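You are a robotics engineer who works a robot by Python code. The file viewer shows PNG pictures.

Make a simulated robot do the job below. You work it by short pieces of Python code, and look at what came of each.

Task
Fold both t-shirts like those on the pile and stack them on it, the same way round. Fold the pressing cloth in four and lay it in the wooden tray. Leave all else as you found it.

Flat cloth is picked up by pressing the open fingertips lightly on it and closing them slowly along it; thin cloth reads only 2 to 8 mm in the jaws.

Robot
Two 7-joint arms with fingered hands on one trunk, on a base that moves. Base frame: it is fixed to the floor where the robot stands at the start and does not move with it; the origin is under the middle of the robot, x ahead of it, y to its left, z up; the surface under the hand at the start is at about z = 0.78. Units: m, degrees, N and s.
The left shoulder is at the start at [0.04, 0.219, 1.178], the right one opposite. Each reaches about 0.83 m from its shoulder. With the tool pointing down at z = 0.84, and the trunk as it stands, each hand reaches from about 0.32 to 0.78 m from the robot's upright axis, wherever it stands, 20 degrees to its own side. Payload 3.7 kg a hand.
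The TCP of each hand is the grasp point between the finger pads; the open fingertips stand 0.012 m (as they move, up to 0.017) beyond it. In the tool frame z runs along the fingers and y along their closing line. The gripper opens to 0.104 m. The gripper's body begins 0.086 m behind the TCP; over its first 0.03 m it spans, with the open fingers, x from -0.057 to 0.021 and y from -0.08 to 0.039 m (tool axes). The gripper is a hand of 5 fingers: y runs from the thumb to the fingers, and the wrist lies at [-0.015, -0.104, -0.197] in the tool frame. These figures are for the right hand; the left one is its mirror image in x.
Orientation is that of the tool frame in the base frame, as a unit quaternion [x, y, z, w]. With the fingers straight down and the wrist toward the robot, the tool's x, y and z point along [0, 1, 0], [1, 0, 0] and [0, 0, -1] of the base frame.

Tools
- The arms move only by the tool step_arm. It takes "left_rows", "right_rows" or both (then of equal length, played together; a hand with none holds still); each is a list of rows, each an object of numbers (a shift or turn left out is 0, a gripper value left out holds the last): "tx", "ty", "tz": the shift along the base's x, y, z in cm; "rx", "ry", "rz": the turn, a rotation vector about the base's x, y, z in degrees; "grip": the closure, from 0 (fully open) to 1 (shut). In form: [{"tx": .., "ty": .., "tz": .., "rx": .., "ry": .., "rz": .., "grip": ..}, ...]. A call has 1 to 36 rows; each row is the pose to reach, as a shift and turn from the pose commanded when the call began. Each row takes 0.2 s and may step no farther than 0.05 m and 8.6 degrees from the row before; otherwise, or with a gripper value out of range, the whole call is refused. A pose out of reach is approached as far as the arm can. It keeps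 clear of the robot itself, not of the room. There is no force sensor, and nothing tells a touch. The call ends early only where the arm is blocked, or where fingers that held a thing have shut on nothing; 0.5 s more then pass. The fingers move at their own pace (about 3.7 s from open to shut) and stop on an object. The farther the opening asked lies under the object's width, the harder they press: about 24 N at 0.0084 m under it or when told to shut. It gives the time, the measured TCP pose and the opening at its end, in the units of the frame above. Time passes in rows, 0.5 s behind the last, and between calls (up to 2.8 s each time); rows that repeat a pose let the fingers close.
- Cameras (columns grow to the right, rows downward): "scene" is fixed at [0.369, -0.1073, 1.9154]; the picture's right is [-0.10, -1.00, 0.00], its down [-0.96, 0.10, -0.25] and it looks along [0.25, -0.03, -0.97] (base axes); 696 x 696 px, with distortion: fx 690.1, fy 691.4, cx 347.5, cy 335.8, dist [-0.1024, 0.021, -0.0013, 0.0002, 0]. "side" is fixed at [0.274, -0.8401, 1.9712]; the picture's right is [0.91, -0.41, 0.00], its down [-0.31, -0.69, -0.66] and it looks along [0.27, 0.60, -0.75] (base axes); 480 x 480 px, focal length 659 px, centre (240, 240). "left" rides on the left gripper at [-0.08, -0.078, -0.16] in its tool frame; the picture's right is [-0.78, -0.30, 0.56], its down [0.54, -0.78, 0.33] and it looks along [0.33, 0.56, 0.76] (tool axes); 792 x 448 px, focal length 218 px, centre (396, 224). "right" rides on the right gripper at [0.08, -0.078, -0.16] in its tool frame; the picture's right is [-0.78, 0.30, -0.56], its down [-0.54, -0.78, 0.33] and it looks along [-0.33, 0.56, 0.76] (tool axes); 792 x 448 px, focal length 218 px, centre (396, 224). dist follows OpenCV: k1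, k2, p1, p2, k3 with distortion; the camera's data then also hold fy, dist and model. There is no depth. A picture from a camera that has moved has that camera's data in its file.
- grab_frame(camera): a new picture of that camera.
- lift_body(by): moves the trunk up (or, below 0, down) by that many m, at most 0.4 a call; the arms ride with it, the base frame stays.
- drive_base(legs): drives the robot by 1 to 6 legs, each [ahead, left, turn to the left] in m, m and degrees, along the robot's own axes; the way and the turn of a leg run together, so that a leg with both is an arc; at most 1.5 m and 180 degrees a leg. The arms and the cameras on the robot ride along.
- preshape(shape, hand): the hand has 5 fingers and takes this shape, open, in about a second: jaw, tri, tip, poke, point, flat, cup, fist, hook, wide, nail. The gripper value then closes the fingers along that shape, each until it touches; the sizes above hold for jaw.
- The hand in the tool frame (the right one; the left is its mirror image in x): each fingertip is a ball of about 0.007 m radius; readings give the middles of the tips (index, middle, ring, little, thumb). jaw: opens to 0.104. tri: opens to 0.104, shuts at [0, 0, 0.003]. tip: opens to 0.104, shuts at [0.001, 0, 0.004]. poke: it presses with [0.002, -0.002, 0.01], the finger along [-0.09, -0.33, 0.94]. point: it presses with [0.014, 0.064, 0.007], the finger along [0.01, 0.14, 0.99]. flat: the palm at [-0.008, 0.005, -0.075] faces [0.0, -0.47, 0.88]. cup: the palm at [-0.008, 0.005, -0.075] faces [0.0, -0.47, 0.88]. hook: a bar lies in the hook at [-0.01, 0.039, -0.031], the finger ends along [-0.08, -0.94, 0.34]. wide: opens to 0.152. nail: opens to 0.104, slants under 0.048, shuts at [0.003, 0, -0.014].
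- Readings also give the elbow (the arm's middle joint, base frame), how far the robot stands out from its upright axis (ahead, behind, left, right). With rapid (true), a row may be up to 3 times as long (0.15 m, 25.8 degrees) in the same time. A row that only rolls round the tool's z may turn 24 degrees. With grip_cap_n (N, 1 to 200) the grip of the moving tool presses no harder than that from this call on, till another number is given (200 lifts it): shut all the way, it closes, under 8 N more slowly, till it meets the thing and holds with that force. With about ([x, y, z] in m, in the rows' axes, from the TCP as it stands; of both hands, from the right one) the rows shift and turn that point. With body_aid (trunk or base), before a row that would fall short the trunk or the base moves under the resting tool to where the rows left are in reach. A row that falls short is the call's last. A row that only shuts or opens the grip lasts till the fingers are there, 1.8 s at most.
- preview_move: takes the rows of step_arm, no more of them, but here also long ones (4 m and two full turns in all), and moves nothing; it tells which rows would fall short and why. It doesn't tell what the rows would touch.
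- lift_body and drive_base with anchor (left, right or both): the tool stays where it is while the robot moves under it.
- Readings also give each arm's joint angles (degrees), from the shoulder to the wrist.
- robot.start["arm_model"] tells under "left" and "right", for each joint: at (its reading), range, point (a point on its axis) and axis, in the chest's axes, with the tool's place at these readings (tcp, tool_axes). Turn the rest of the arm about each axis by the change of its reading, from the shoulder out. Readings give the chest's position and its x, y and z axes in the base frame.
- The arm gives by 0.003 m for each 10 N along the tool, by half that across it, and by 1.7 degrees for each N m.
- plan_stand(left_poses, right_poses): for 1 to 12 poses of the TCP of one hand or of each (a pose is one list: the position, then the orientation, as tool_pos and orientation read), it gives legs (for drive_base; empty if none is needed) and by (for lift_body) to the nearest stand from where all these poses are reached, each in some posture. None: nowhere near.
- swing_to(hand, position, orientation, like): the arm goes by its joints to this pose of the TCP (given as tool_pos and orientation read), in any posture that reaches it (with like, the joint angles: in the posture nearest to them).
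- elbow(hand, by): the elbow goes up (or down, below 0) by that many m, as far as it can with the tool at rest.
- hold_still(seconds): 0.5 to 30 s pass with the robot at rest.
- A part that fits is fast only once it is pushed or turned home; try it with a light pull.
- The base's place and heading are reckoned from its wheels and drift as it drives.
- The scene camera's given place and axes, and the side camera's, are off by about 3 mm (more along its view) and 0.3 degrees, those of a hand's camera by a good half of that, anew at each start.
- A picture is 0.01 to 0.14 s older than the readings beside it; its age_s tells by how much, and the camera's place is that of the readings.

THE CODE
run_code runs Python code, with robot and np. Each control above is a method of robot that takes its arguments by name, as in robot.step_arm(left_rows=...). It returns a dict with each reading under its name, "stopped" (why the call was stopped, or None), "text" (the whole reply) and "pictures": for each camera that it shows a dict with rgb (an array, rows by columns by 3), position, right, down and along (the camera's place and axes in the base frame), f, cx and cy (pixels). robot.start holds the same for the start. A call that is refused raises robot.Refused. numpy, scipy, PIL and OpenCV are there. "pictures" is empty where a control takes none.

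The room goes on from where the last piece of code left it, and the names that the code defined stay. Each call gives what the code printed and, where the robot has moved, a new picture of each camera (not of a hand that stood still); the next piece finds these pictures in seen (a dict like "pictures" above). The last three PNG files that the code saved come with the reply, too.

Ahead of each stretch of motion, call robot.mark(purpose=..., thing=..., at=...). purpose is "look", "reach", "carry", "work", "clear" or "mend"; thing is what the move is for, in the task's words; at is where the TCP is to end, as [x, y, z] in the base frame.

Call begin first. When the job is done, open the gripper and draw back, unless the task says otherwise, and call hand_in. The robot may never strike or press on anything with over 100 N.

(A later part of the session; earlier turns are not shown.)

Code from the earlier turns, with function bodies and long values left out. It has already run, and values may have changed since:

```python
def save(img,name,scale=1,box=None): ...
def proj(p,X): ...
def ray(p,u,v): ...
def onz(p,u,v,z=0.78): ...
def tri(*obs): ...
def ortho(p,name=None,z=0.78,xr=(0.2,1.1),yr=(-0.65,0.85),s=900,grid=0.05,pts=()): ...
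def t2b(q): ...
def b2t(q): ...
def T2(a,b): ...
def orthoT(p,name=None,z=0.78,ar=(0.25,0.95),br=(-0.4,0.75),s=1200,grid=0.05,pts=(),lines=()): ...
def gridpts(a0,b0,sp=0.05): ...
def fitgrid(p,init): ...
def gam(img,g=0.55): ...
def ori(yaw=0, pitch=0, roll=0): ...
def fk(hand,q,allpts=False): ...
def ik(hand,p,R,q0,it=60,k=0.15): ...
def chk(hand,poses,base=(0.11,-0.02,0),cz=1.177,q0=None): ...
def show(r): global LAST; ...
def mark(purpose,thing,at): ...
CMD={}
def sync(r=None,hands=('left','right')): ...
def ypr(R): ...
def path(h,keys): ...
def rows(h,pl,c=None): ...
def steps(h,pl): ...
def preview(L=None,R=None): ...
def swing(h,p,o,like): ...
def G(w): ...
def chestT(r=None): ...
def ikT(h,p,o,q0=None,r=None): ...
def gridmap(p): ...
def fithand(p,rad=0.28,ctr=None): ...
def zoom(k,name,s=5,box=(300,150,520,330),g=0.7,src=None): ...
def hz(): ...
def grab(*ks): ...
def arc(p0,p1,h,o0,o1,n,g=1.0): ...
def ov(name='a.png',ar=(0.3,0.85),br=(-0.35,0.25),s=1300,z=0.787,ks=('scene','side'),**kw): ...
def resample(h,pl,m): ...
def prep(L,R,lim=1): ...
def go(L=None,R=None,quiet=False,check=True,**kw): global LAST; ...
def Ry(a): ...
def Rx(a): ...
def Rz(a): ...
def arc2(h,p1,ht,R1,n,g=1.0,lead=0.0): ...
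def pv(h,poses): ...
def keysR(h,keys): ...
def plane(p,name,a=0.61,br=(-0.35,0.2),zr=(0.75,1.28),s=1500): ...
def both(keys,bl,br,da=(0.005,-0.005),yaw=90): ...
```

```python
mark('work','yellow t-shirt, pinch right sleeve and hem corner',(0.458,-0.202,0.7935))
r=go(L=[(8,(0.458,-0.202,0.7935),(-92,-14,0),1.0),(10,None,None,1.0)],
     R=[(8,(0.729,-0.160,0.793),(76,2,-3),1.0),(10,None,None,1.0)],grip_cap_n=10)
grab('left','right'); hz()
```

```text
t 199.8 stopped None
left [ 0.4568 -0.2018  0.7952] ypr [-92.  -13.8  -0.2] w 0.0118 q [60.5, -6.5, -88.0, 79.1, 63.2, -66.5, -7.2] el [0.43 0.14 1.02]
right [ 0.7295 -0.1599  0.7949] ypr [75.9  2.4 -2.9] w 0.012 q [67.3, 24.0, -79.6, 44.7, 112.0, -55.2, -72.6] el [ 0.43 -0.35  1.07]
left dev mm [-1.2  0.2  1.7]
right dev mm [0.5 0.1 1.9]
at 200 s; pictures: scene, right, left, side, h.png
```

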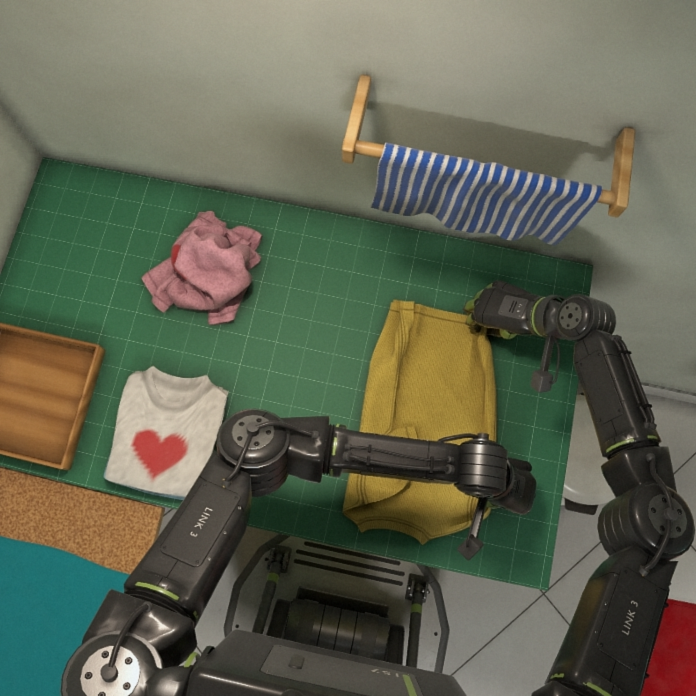

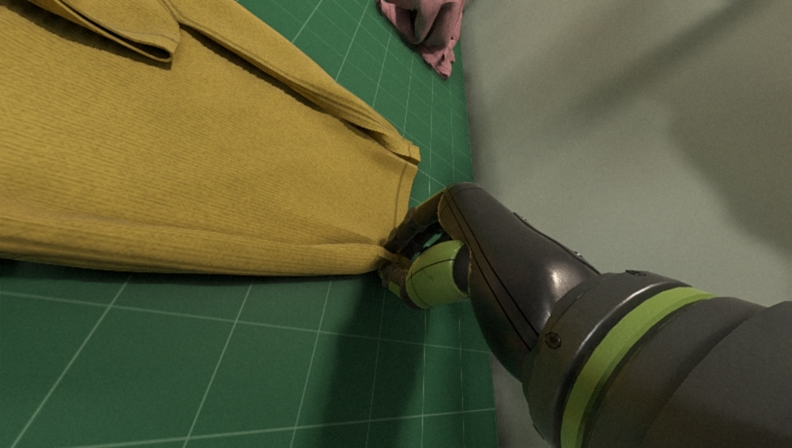

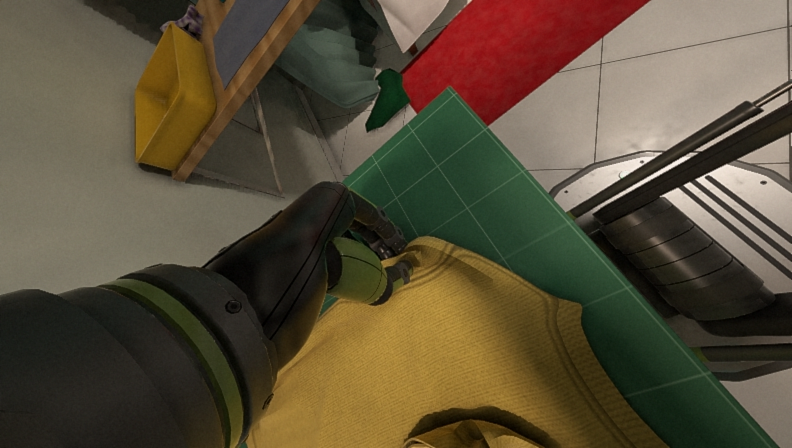

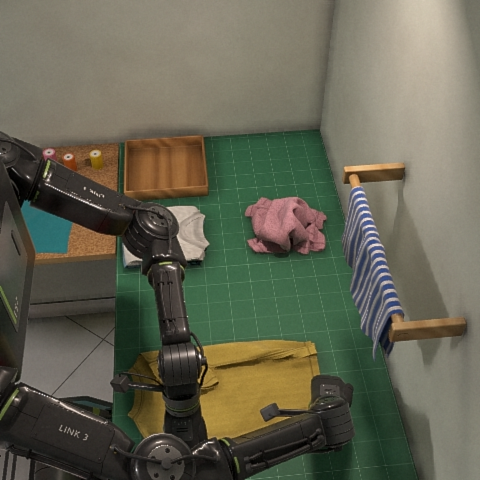

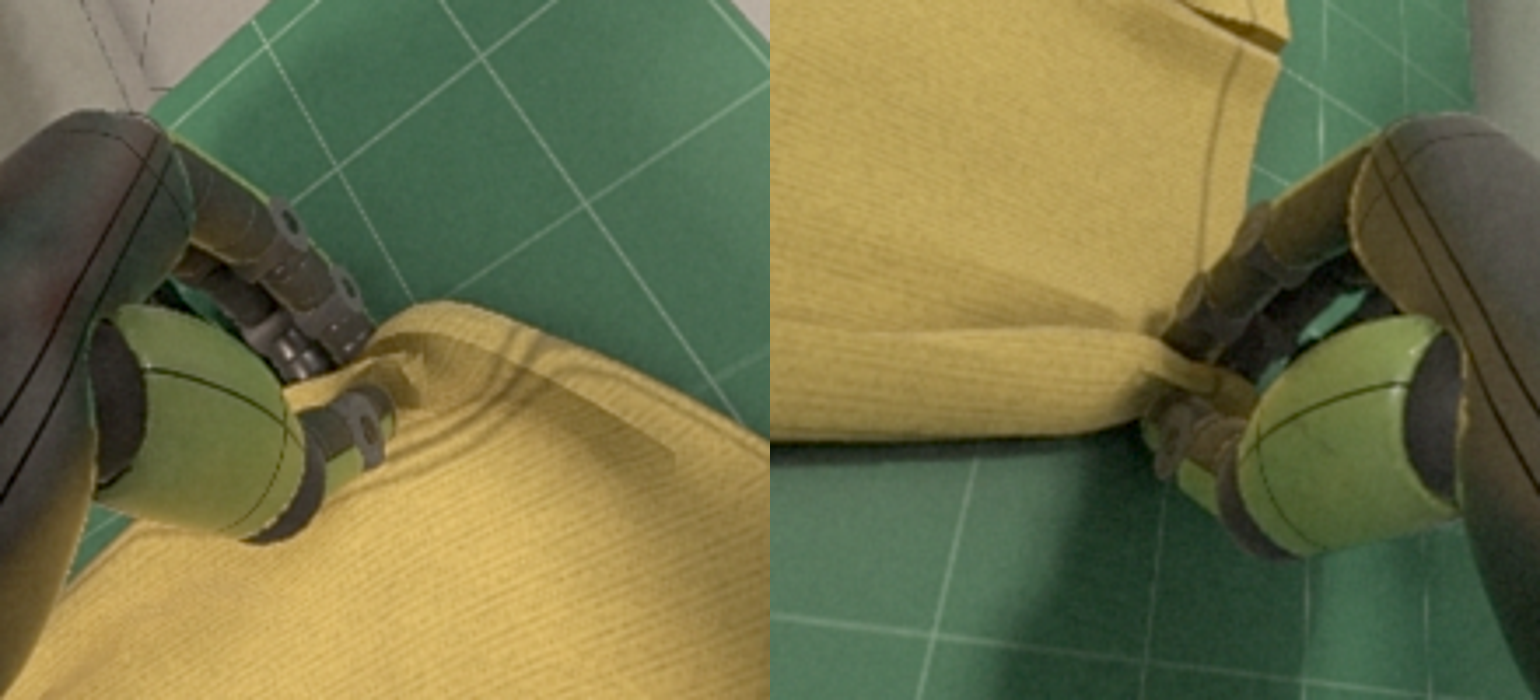

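```python
mark('work','yellow t-shirt, fold right side in',(0.458,-0.122,0.811))
L=arc2('left',(0.458,-0.122,0.811),0.04,ori(-92,22,0),12)
R=arc2('right',(0.729,-0.130,0.808),0.02,ori(72,-8,-6),12)
r=go(L,R,grip_cap_n=10)
grab('left','right','scene','side'); hz()
ov('o.png',(0.33,0.8),(-0.28,0.1),1800,0.79)
```

```text
t 203.4 stopped None
left [ 0.4573 -0.1206  0.8112] ypr [-92.2  22.    0. ] w 0.0106 q [45.3, 26.4, -77.9, 102.0, 80.2, -35.3, -36.8] el [0.37 0.32 0.98]
right [ 0.7285 -0.1306  0.8077] ypr [72.1 -7.7 -6. ] w 0.0095 q [73.7, 21.6, -90.3, 53.2, 100.1, -51.0, -50.5] el [ 0.45 -0.34  1.09]
left dev mm [-0.7  1.4  0.2]
right dev mm [-0.5 -0.6 -0.3]
at 203 s; pictures: scene, right, left, side, h.png, o.png
```

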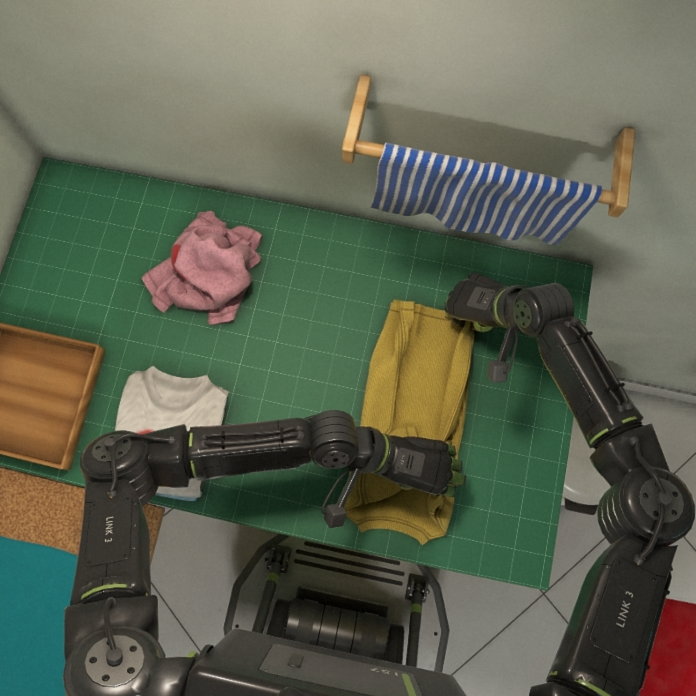

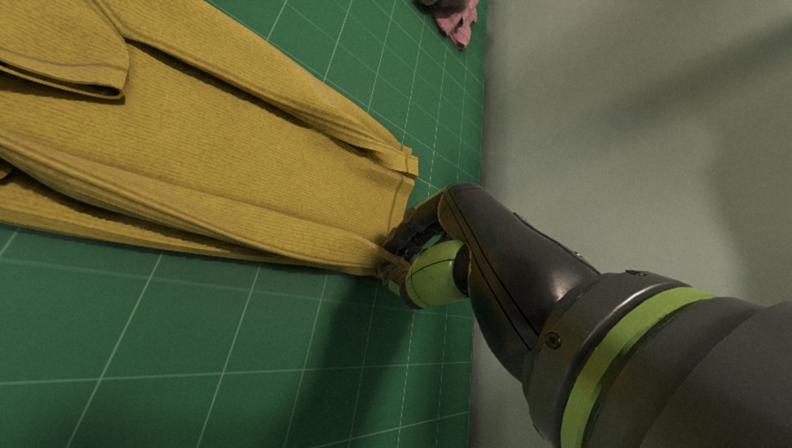

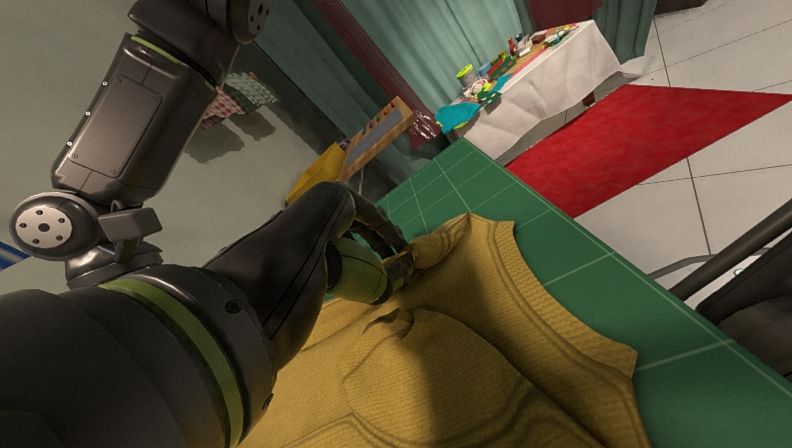

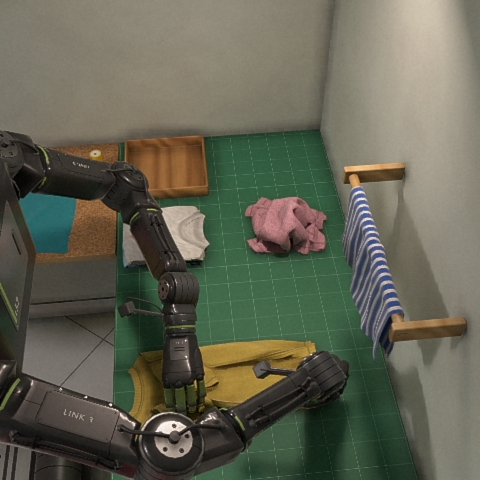

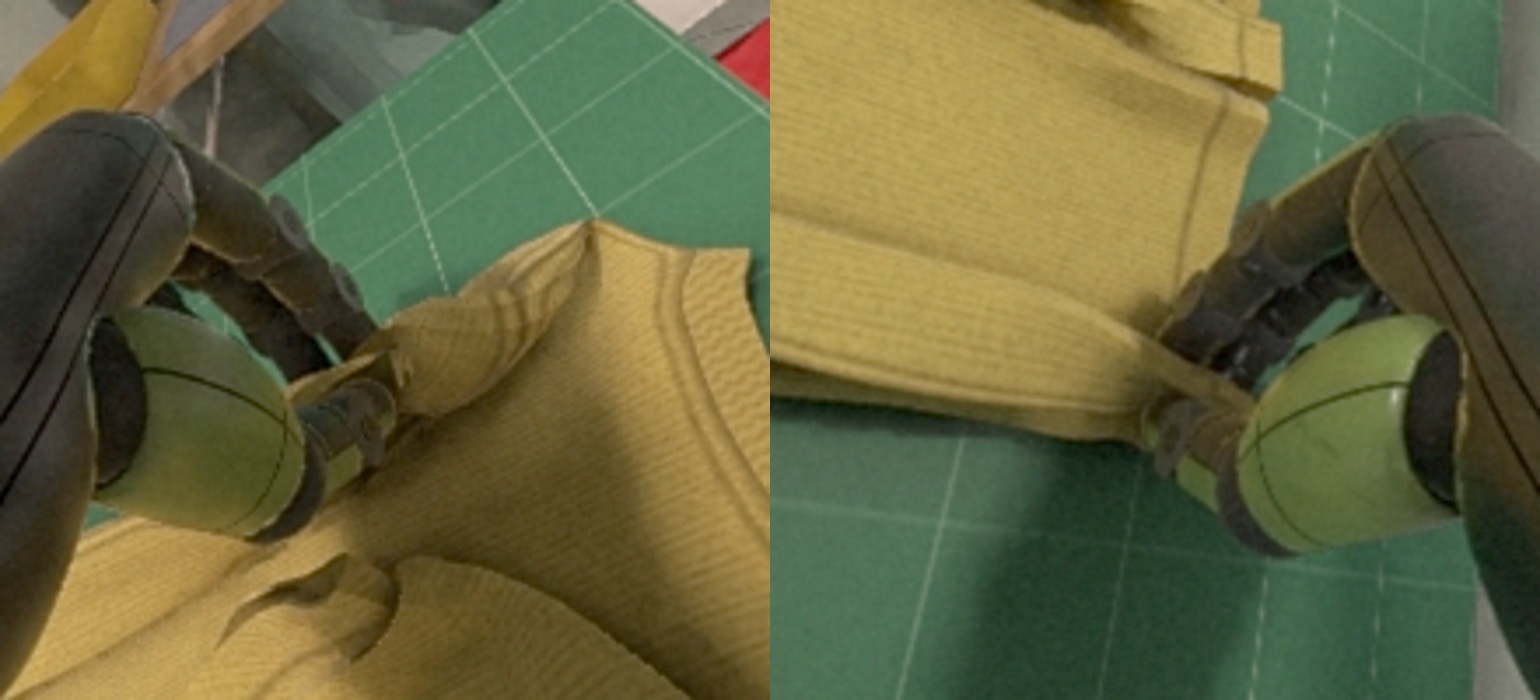

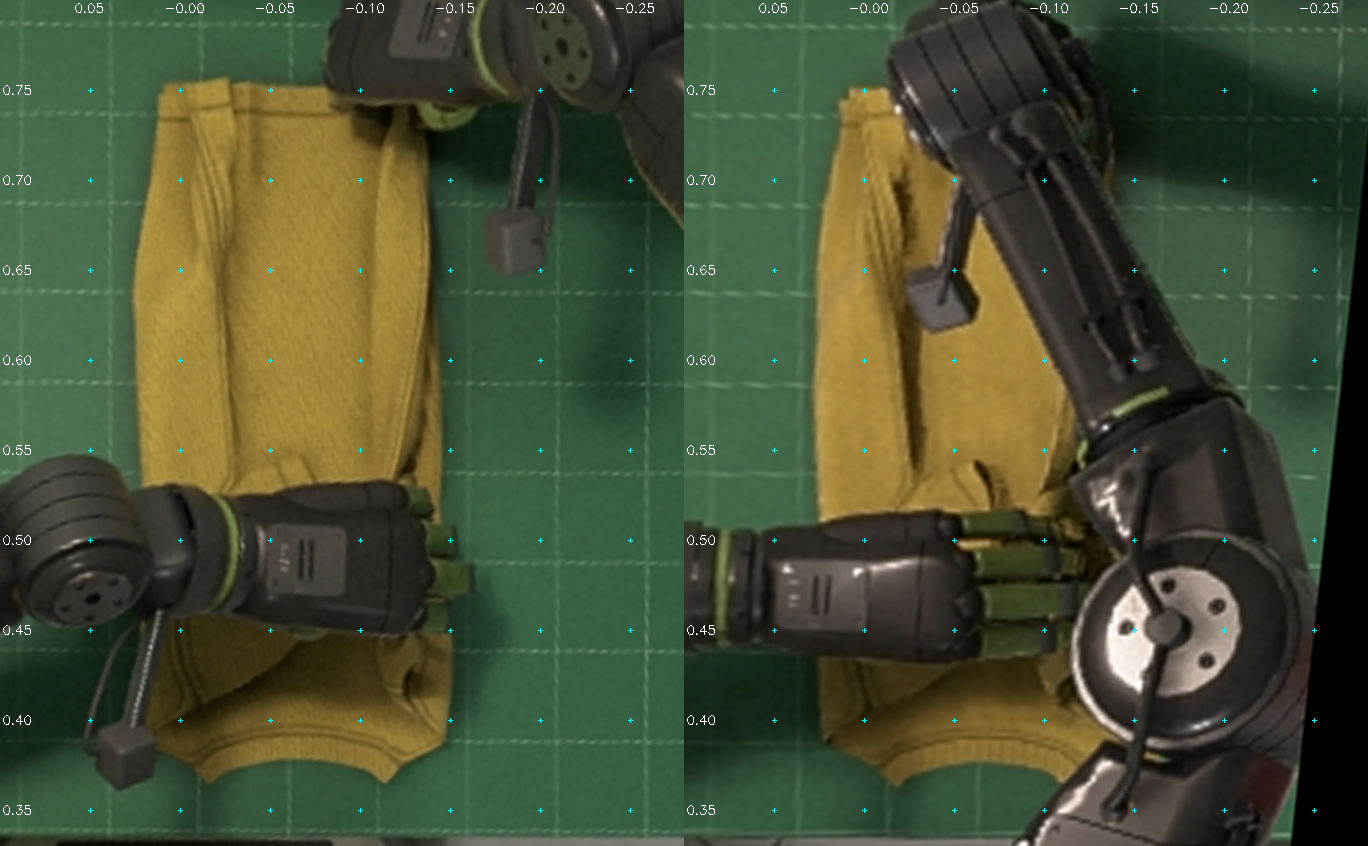

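```python
mark('clear','yellow t-shirt, let go of right flap',(0.458,-0.085,0.83))
L=[(3,(0.458,-0.116,0.811),(-92,22,0),G(0.026)),(6,(0.458,-0.092,0.812),(-92,20,0),G(0.034)),(8,(0.462,-0.075,0.832),(-90,16,0),G(0.036))]
R=[(3,(0.729,-0.126,0.809),(72,-8,-6),G(0.022)),(6,(0.729,-0.112,0.814),(72,-8,-6),G(0.028)),(8,(0.727,-0.106,0.832),(68,-6,-5),G(0.032))]
r=go(L,R,quiet=True,grip_cap_n=10)
mark('reach','yellow t-shirt, hem corners',(0.725,-0.005,0.84))
L=[(3,(0.52,-0.03,0.865),(-72,10,-2),G(0.04)),(10,(0.725,-0.005,0.84),(-28,2,-6),G(0.045))]
R=[(3,(0.727,-0.125,0.85),(56,-2,0),G(0.04)),(10,(0.72,-0.128,0.84),(28,2,6),G(0.045))]
r=go(L,R)
grab('left','right','scene','side')
ov('o.png',(0.33,0.8),(-0.28,0.1),1800,0.79)
ov('o2.png',(0.55,0.8),(-0.2,0.07),2800,0.79,ks=('left','right'))
```

```text
t 208.7 stopped None
left [ 0.7241 -0.0052  0.8396] ypr [-28.2   1.9  -6.2] w 0.0442 q [59.6, 18.5, -66.2, 72.3, 49.9, -53.9, 23.6] el [0.43 0.28 1.03]
right [ 0.7194 -0.1278  0.8398] ypr [28.   2.1  6.2] w 0.044 q [78.8, 33.7, -99.5, 78.1, 72.0, -34.2, 27.3] el [ 0.43 -0.4   1.12]
left dev mm [-0.9 -0.2 -0.4]
right dev mm [-0.6  0.2 -0.2]
at 209 s; pictures: scene, right, left, side, o.png, o2.png
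```

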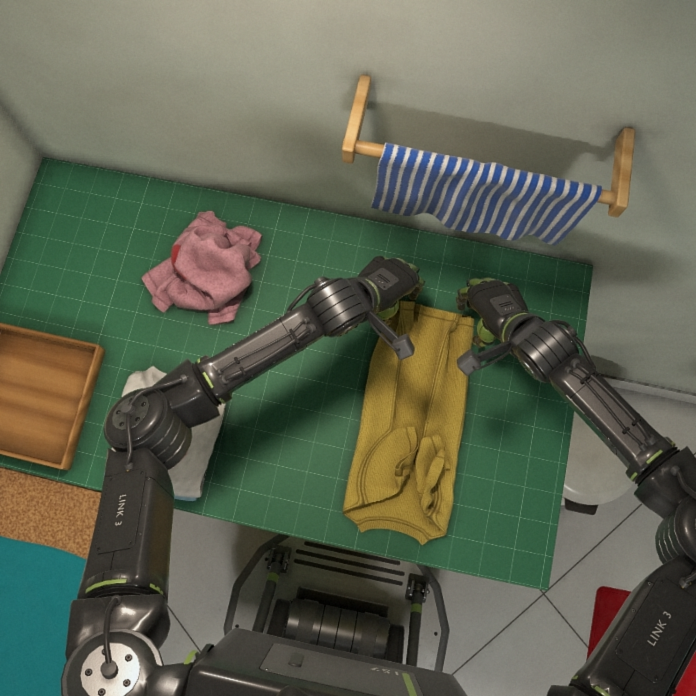

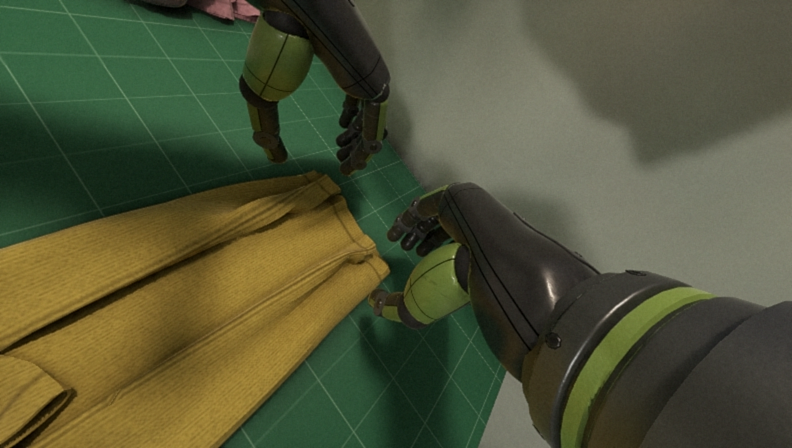

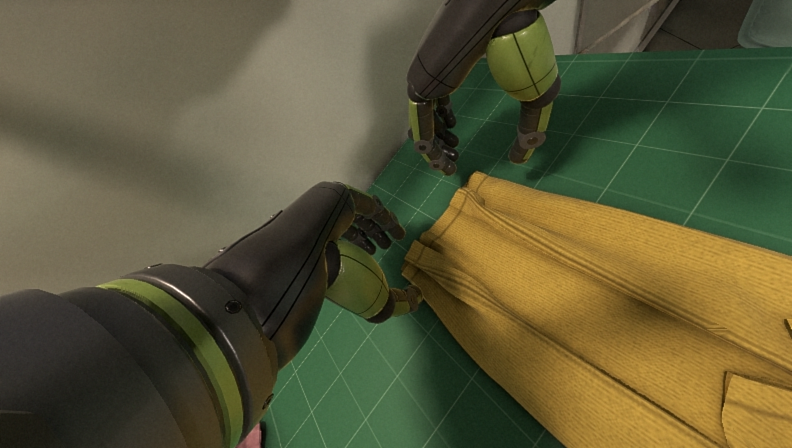

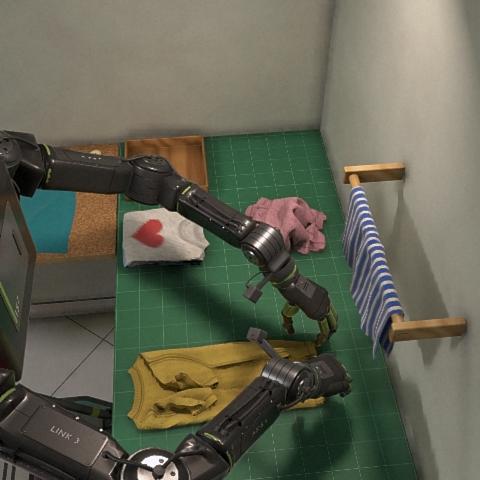

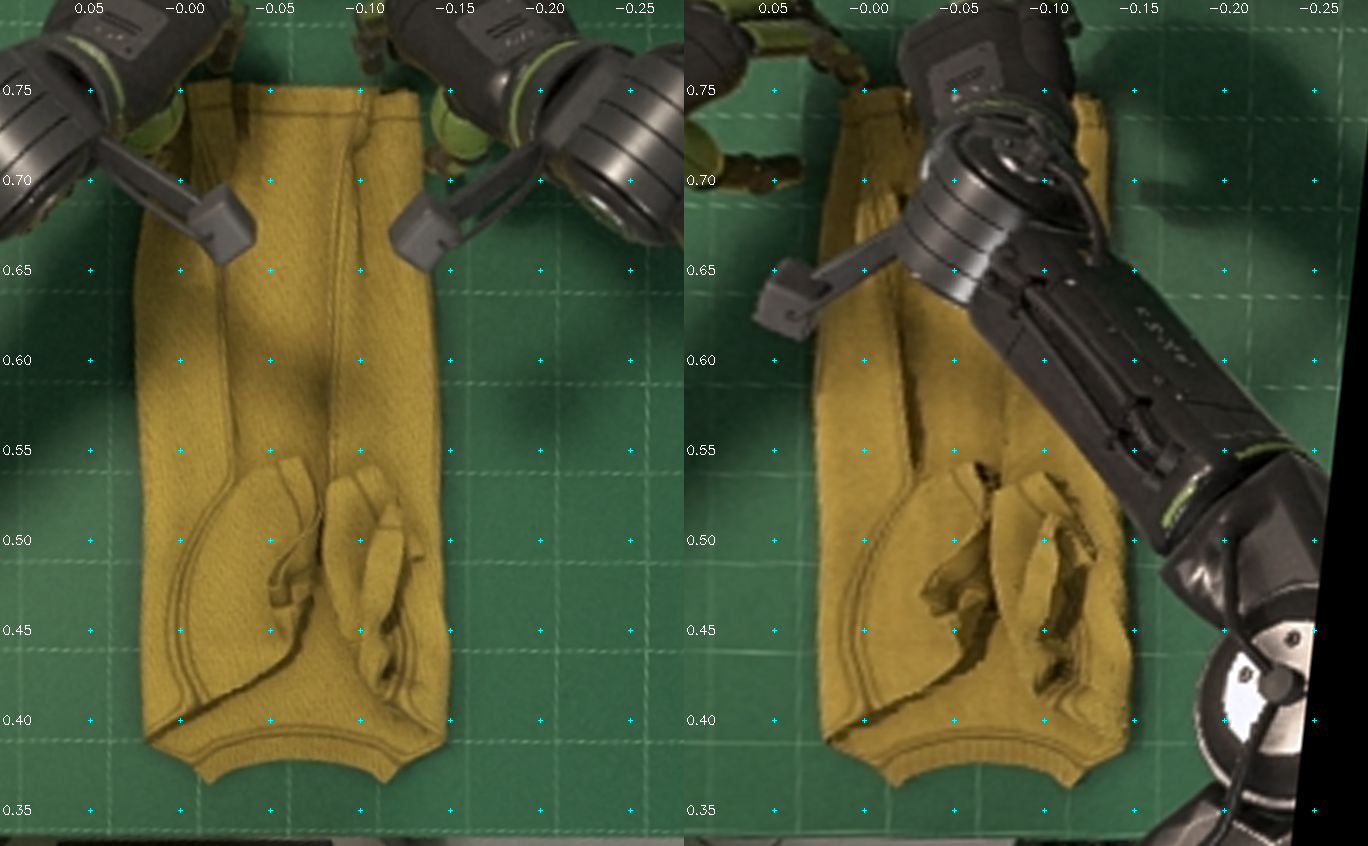

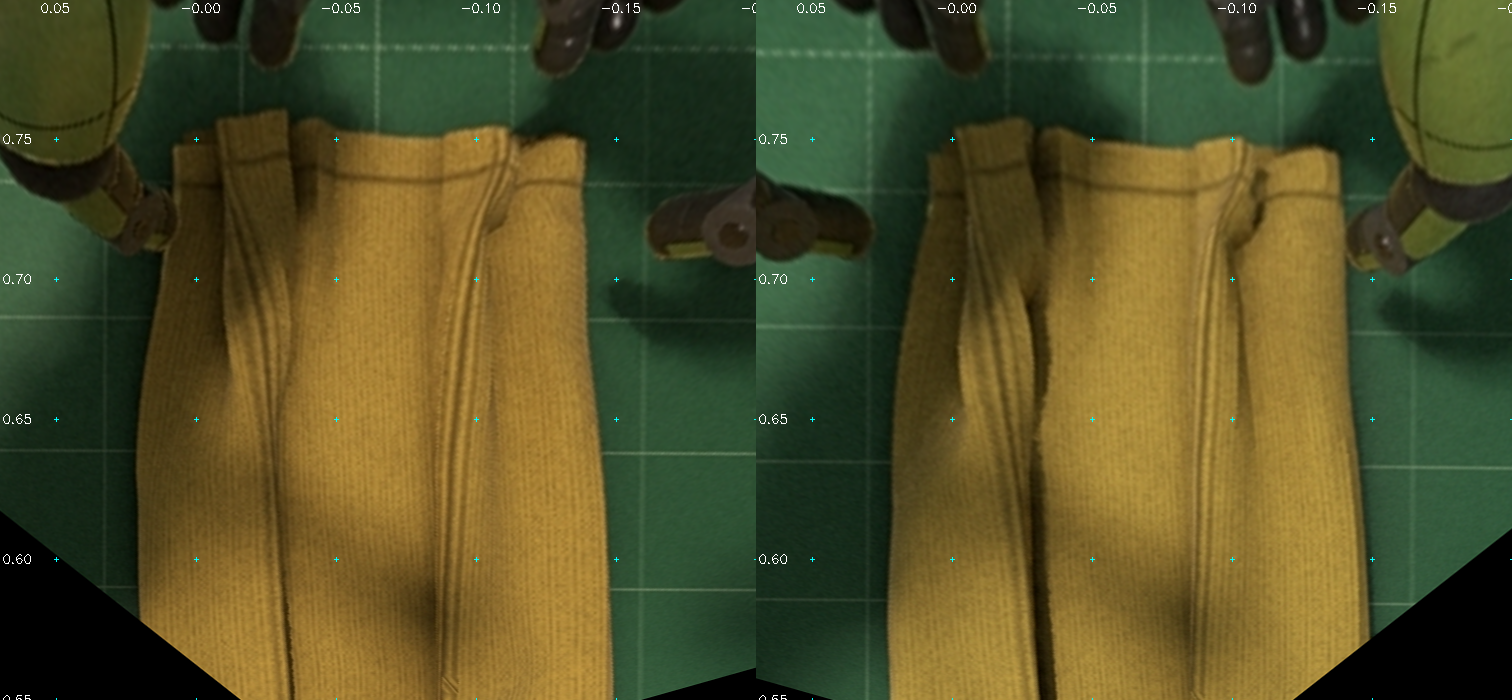

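```python
mark('reach','yellow t-shirt, hem corners',(0.731,-0.012,0.7935))
r=go(L=[(3,(0.731,-0.011,0.808),(-24,-3,-7),G(0.042)),(6,(0.731,-0.012,0.7935),(-24,-3,-7),None)],
     R=[(3,(0.728,-0.119,0.808),(24,-3,7),G(0.042)),(6,(0.728,-0.118,0.793),(24,-3,7),None)],grip_cap_n=10)
grab('left','right'); hz()
```

```text
t 210.4 stopped None
left [ 0.731  -0.0125  0.7977] ypr [-23.8  -2.6  -7.1] w 0.0431 q [58.7, 12.2, -66.7, 60.4, 49.4, -52.8, 23.7] el [0.43 0.25 1.02]
right [ 0.729  -0.1173  0.7966] ypr [24.1 -2.4  7. ] w 0.0426 q [74.8, 26.4, -99.2, 66.7, 74.6, -35.5, 26.3] el [ 0.44 -0.36  1.1 ]
left dev mm [ 0.  -0.5  4.2]
right dev mm [1.  0.7 3.6]
at 210 s; pictures: scene, right, left, side, h.png
```

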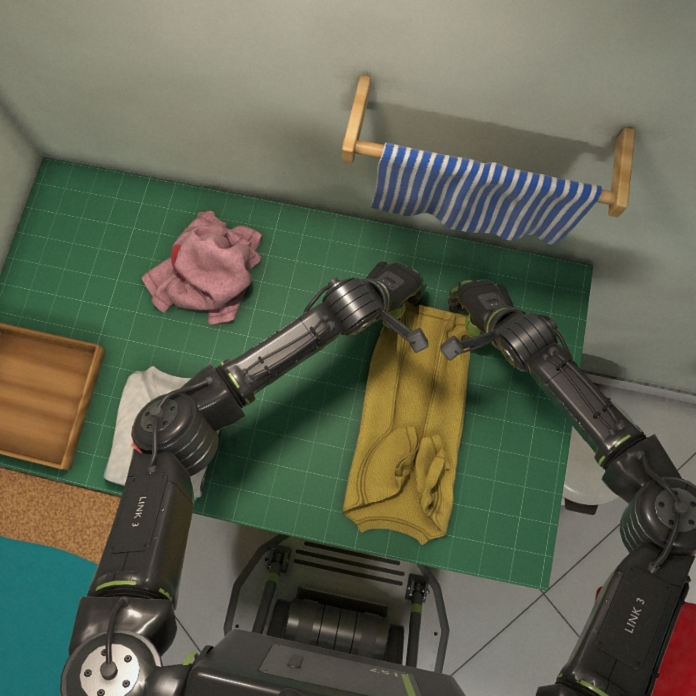

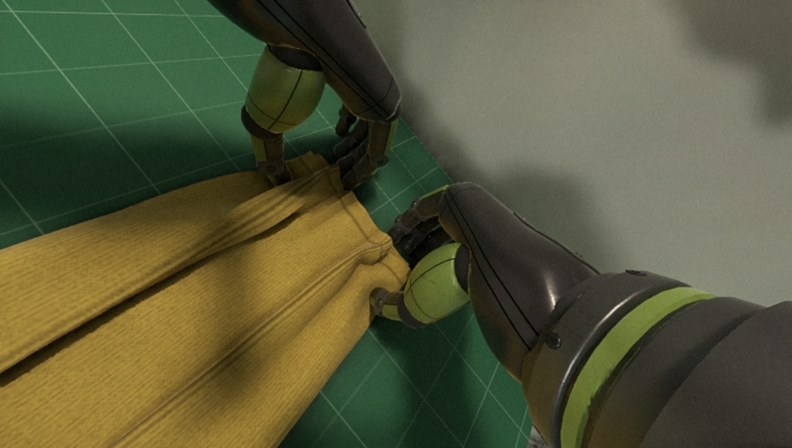

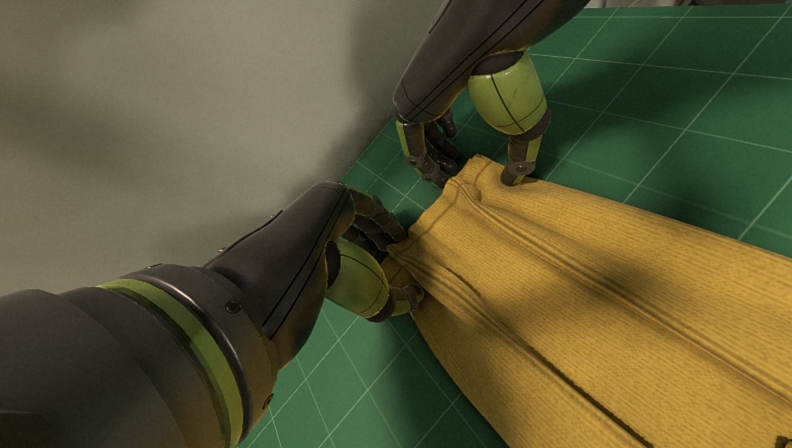

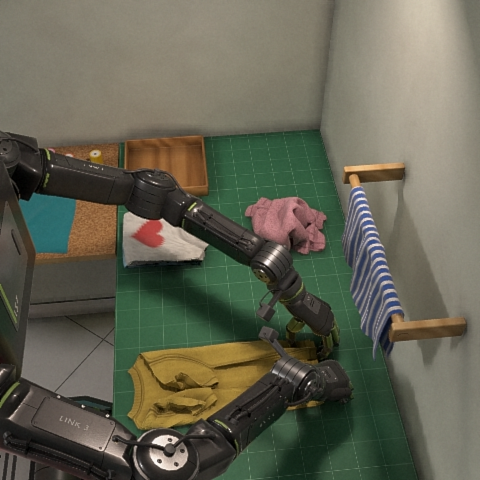

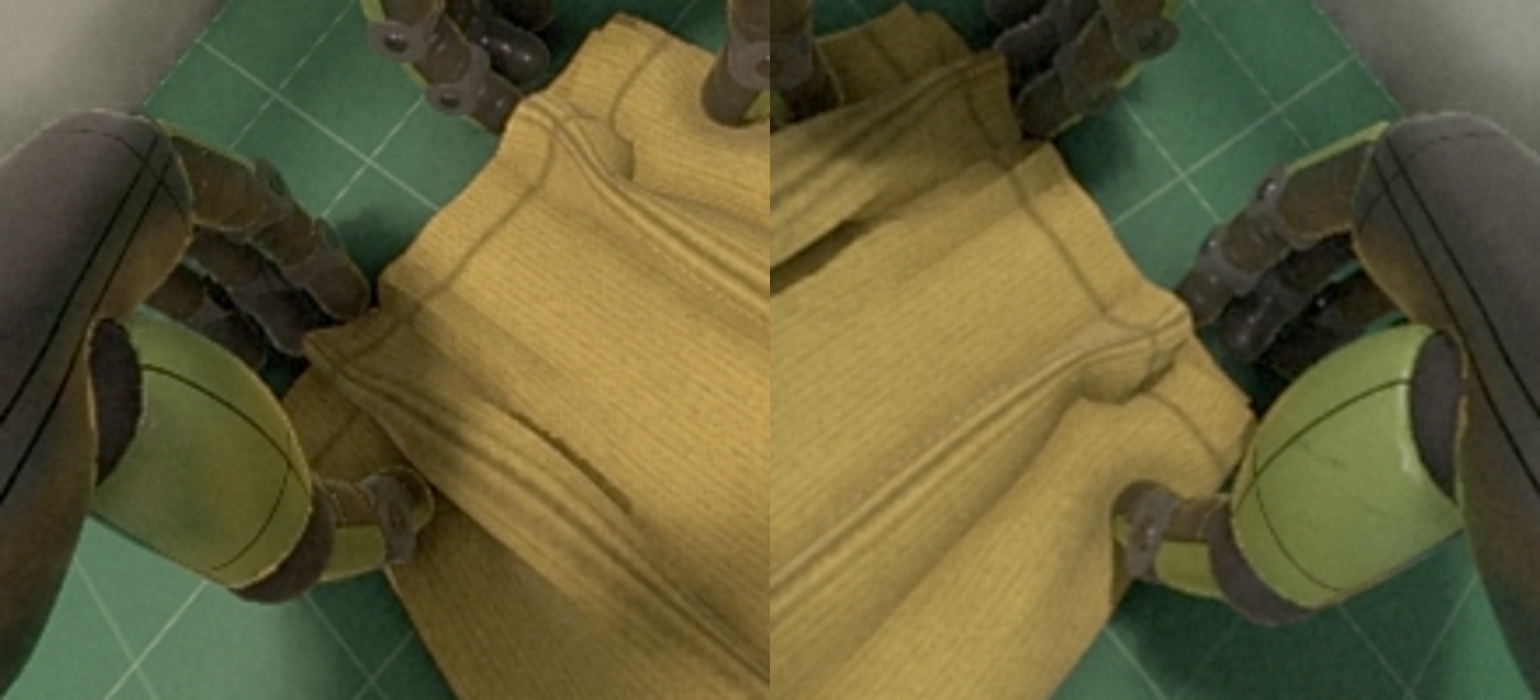

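```python
mark('work','yellow t-shirt, pinch hem corners',(0.719,-0.008,0.7945))
r=go(L=[(9,(0.719,-0.008,0.7948),(-24,-8,-7),1.0),(11,None,None,1.0)],
     R=[(9,(0.716,-0.122,0.794),(24,-8,7),1.0),(11,None,None,1.0)],grip_cap_n=10)
grab('left','right'); hz()
```

```text
t 213.1 stopped None
left [ 0.7192 -0.0092  0.7971] ypr [-24.3  -7.8  -6.8] w 0.0136 q [59.9, 11.4, -66.9, 59.4, 52.1, -58.2, 22.5] el [0.44 0.24 1.03]
right [ 0.7161 -0.1216  0.7954] ypr [24.  -7.8  7.2] w 0.0122 q [75.5, 25.8, -99.0, 66.2, 78.7, -41.2, 24.0] el [ 0.44 -0.36  1.1 ]
left dev mm [ 0.2 -1.2  2.3]
right dev mm [0.1 0.4 1.4]
at 213 s; pictures: scene, right, left, side, h.png
```

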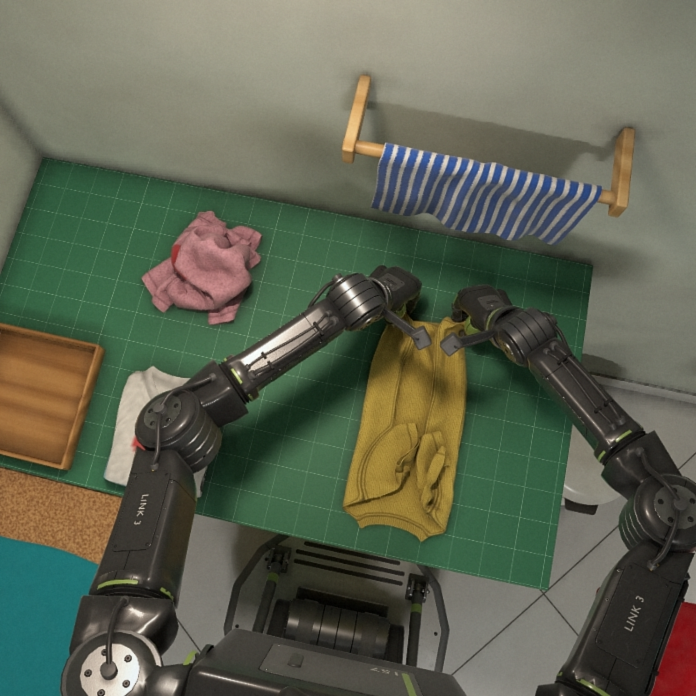

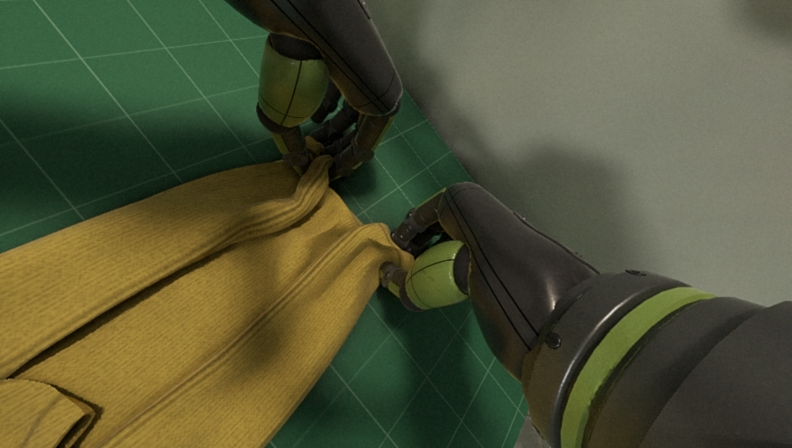

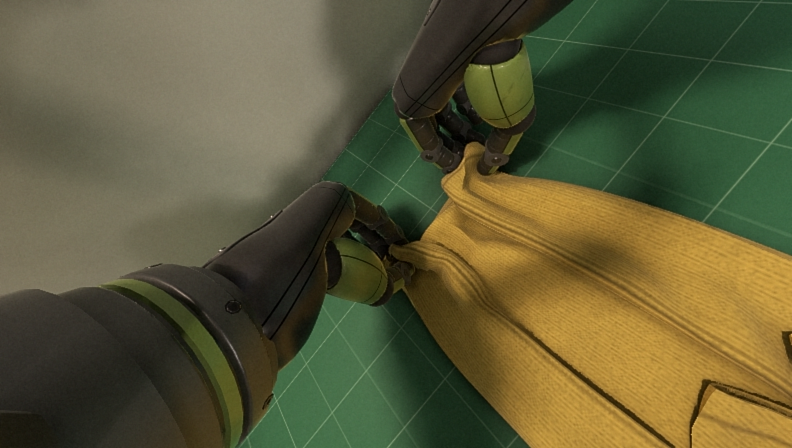

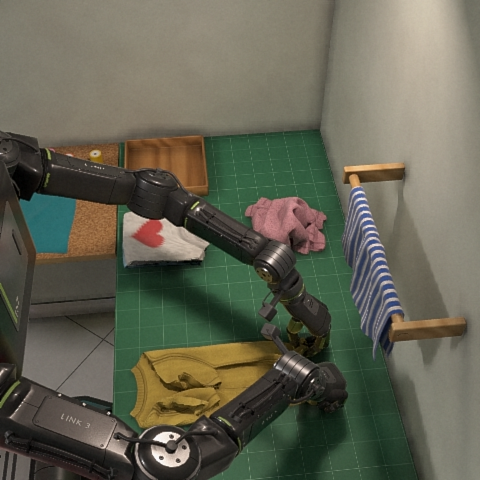

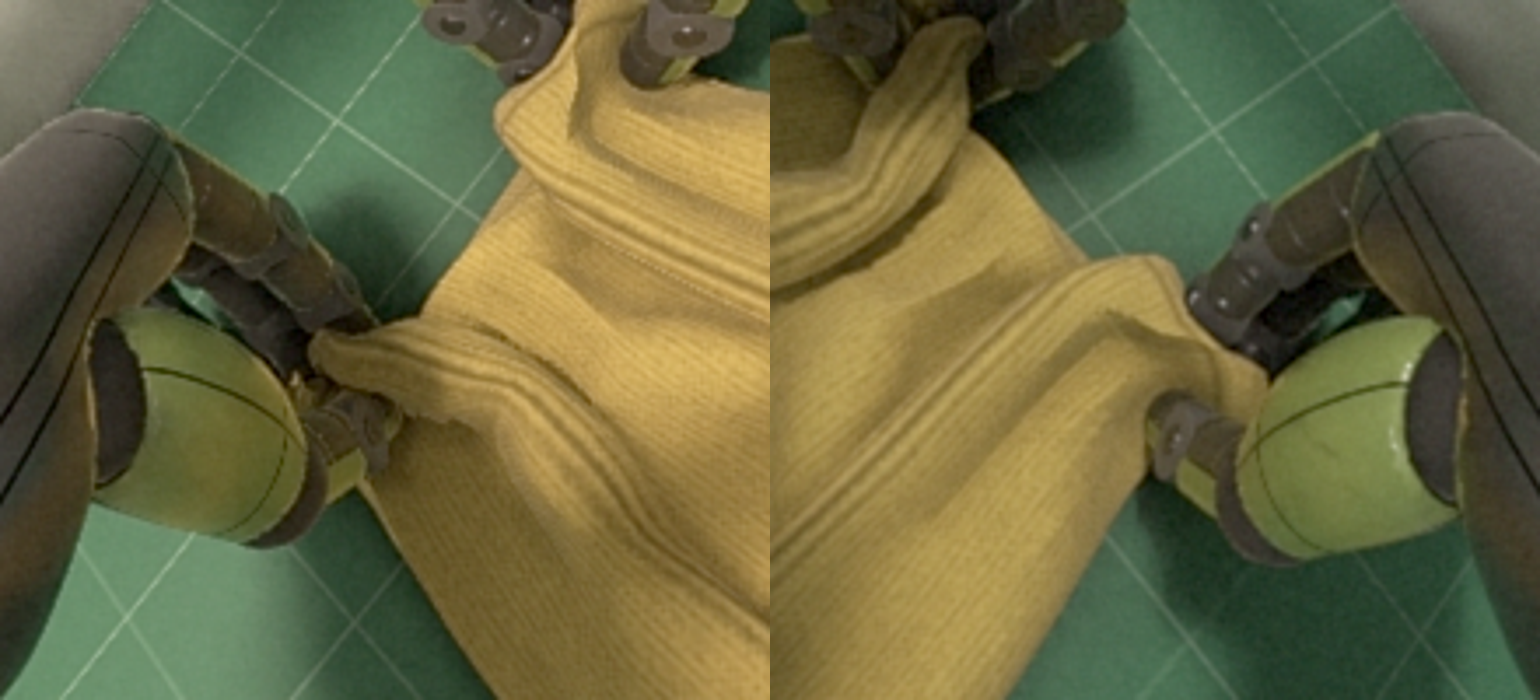

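```python
mark('work','yellow t-shirt, fold hem up to the shoulders',(0.427,-0.008,0.822))
r=go(L=[(3,(0.708,-0.008,0.825),(-24,-5,-7),None),(7,(0.665,-0.008,0.868),(-24,6,-7),None)],
     R=[(3,(0.705,-0.122,0.825),(24,-5,7),None),(7,(0.662,-0.122,0.868),(24,6,7),None)],grip_cap_n=10)
grab('left','right'); hz()
```

```text
t 215.8 stopped None
left [ 0.6644 -0.0077  0.8677] ypr [-23.9   5.8  -6.9] w 0.0062 q [55.3, 26.2, -66.3, 95.2, 37.5, -60.6, 42.8] el [0.41 0.32 1.02]
right [ 0.6624 -0.1216  0.8691] ypr [24.   6.2  7. ] w 0.0076 q [78.3, 42.8, -97.7, 99.8, 49.0, -39.4, 53.7] el [ 0.4  -0.44  1.13]
left dev mm [-0.6  0.3 -0.3]
right dev mm [0.4 0.4 1.1]
at 216 s; pictures: scene, right, left, side, h.png
```

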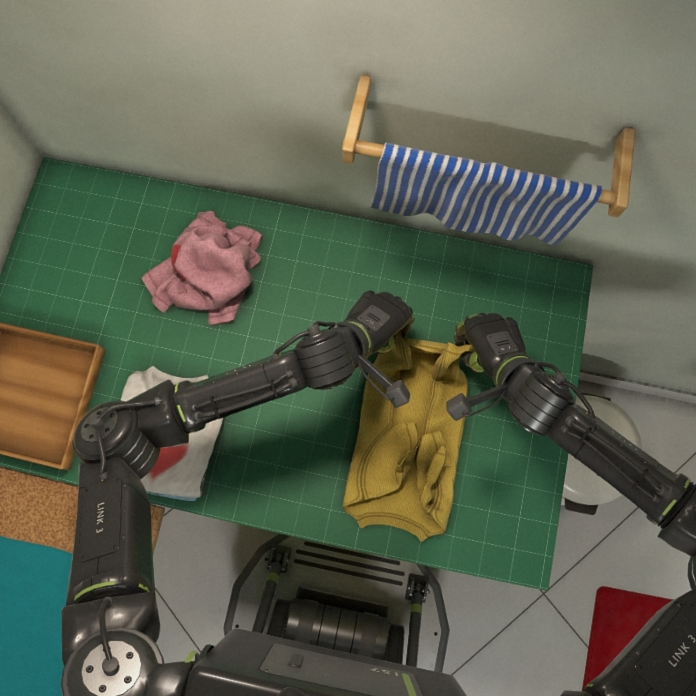

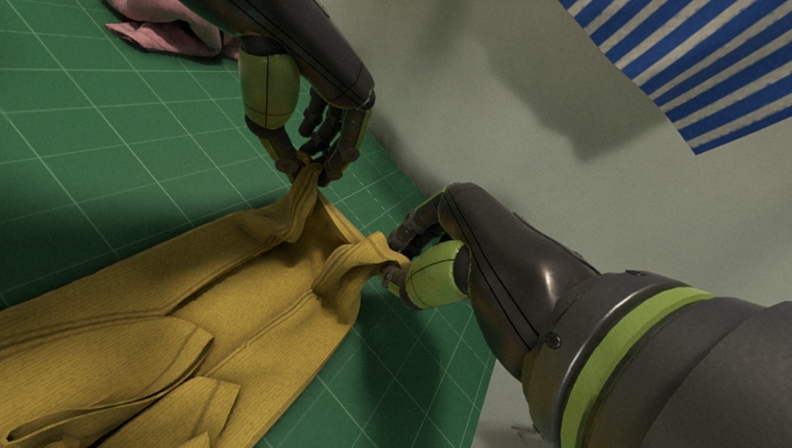

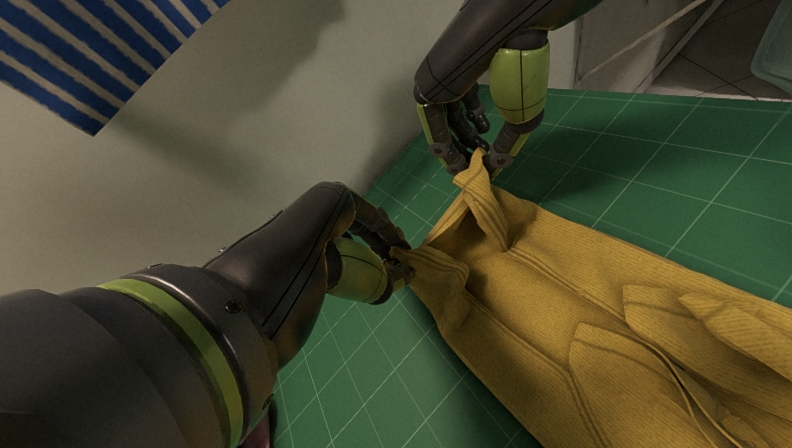

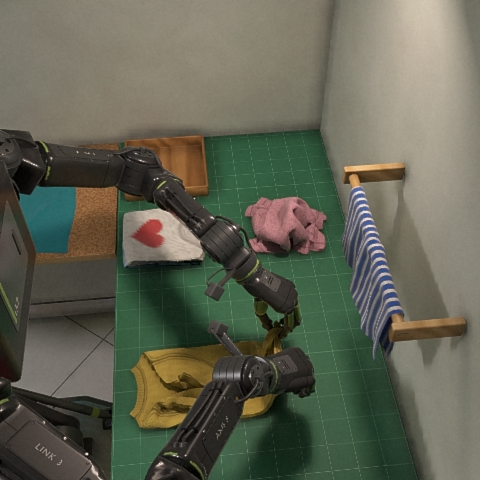

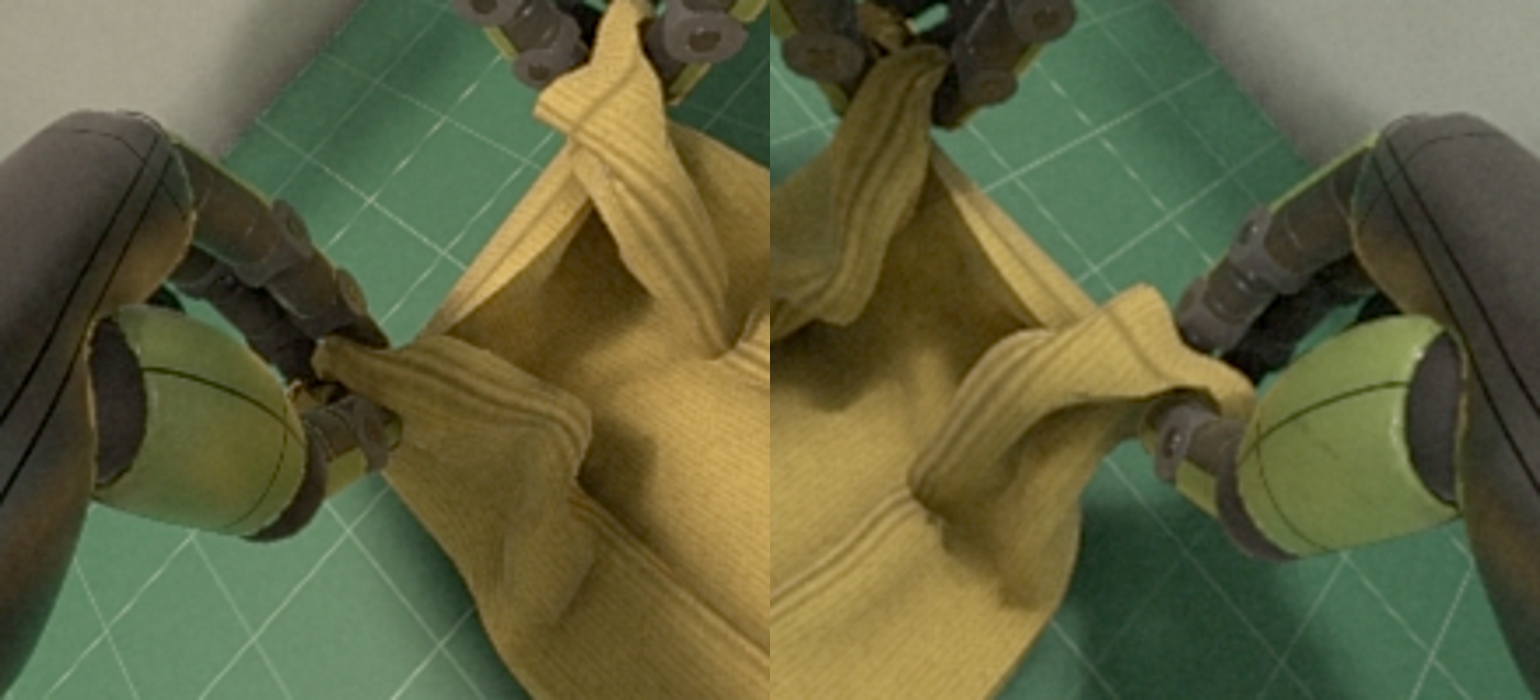

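```python
r=robot.drive_base(legs=[[-0.19,0,0]]); show(r); sync(r)
print(r['text'])
grab('left','right','scene','side')
ov('o.png',(0.33,0.8),(-0.28,0.1),1800,0.79)
print(fithand(seen['left']),fithand(seen['right']))
```

```text
t 217.9 stopped None
left [ 0.4794 -0.0075  0.8676] ypr [-23.9   5.8  -6.9] w 0.0056 q [55.3, 26.1, -66.3, 95.1, 37.5, -60.5, 42.8] el [0.22 0.32 1.02]
right [ 0.4769 -0.1219  0.8687] ypr [23.9  6.2  7. ] w 0.0076 q [78.2, 42.9, -97.7, 99.8, 49.0, -39.4, 53.6] el [ 0.21 -0.44  1.13]
t: 217.9
left_tool_pos: [0.4544, -0.1529, 0.8676]
left_orientation: [0.911, 0.406, -0.034, 0.071]
left_width: 0.0056
left_shape: jaw
left_fingertips: [[-0.0063, 0.0095, 0.0032], [0.0114, 0.0103, 0.0037], [0.0282, 0.005, 0.0], [0.043, 0.0064, -0.0124], [-0.0013, -0.0076, 0.0017]]
left_joint angles: [55.3, 26.1, -66.3, 95.1, 37.5, -60.5, 42.8]
left_elbow: [0.308, 0.2411, 1.0191]
right_tool_pos: [0.4173, -0.2611, 0.8687]
right_orientation: [0.663, 0.744, 0.081, -0.009]
right_width: 0.0076
right_shape: jaw
right_fingertips: [[0.0061, 0.0088, 0.0031], [-0.0112, 0.0089, 0.0037], [-0.0271, 0.0047, 0.0003], [-0.0423, 0.0071, -0.0116], [0.001, -0.0082, 0.0012]]
right_joint angles: [78.2, 42.9, -97.7, 99.8, 49.0, -39.4, 53.6]
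right_elbow: [0.069, -0.4839, 1.126]
trunk travel left (down, up): [-0.415, 0.056]
robot x, y, heading: [-0.0698, 0.0034, -18.0]
stands out: [0.6, 0.33, 0.42, 0.49]
chest position: [-0.0663, 0.0014, 1.1781]
chest axes: [[0.9515, -0.3076, -0.0024], [0.3076, 0.9515, 0.0005], [0.0021, -0.0012, 1.0]]
(array([ 3.500e-03, -2.900e-03, -5.600e-03,  7.807e-01,  6.600e-03,
        2.000e-04]), -4.97) (array([-0.0034, -0.0038, -0.0062,  0.7824, -0.0009,  0.0067]), -5.02)
at 218 s; pictures: scene, right, left, side, o.png
```

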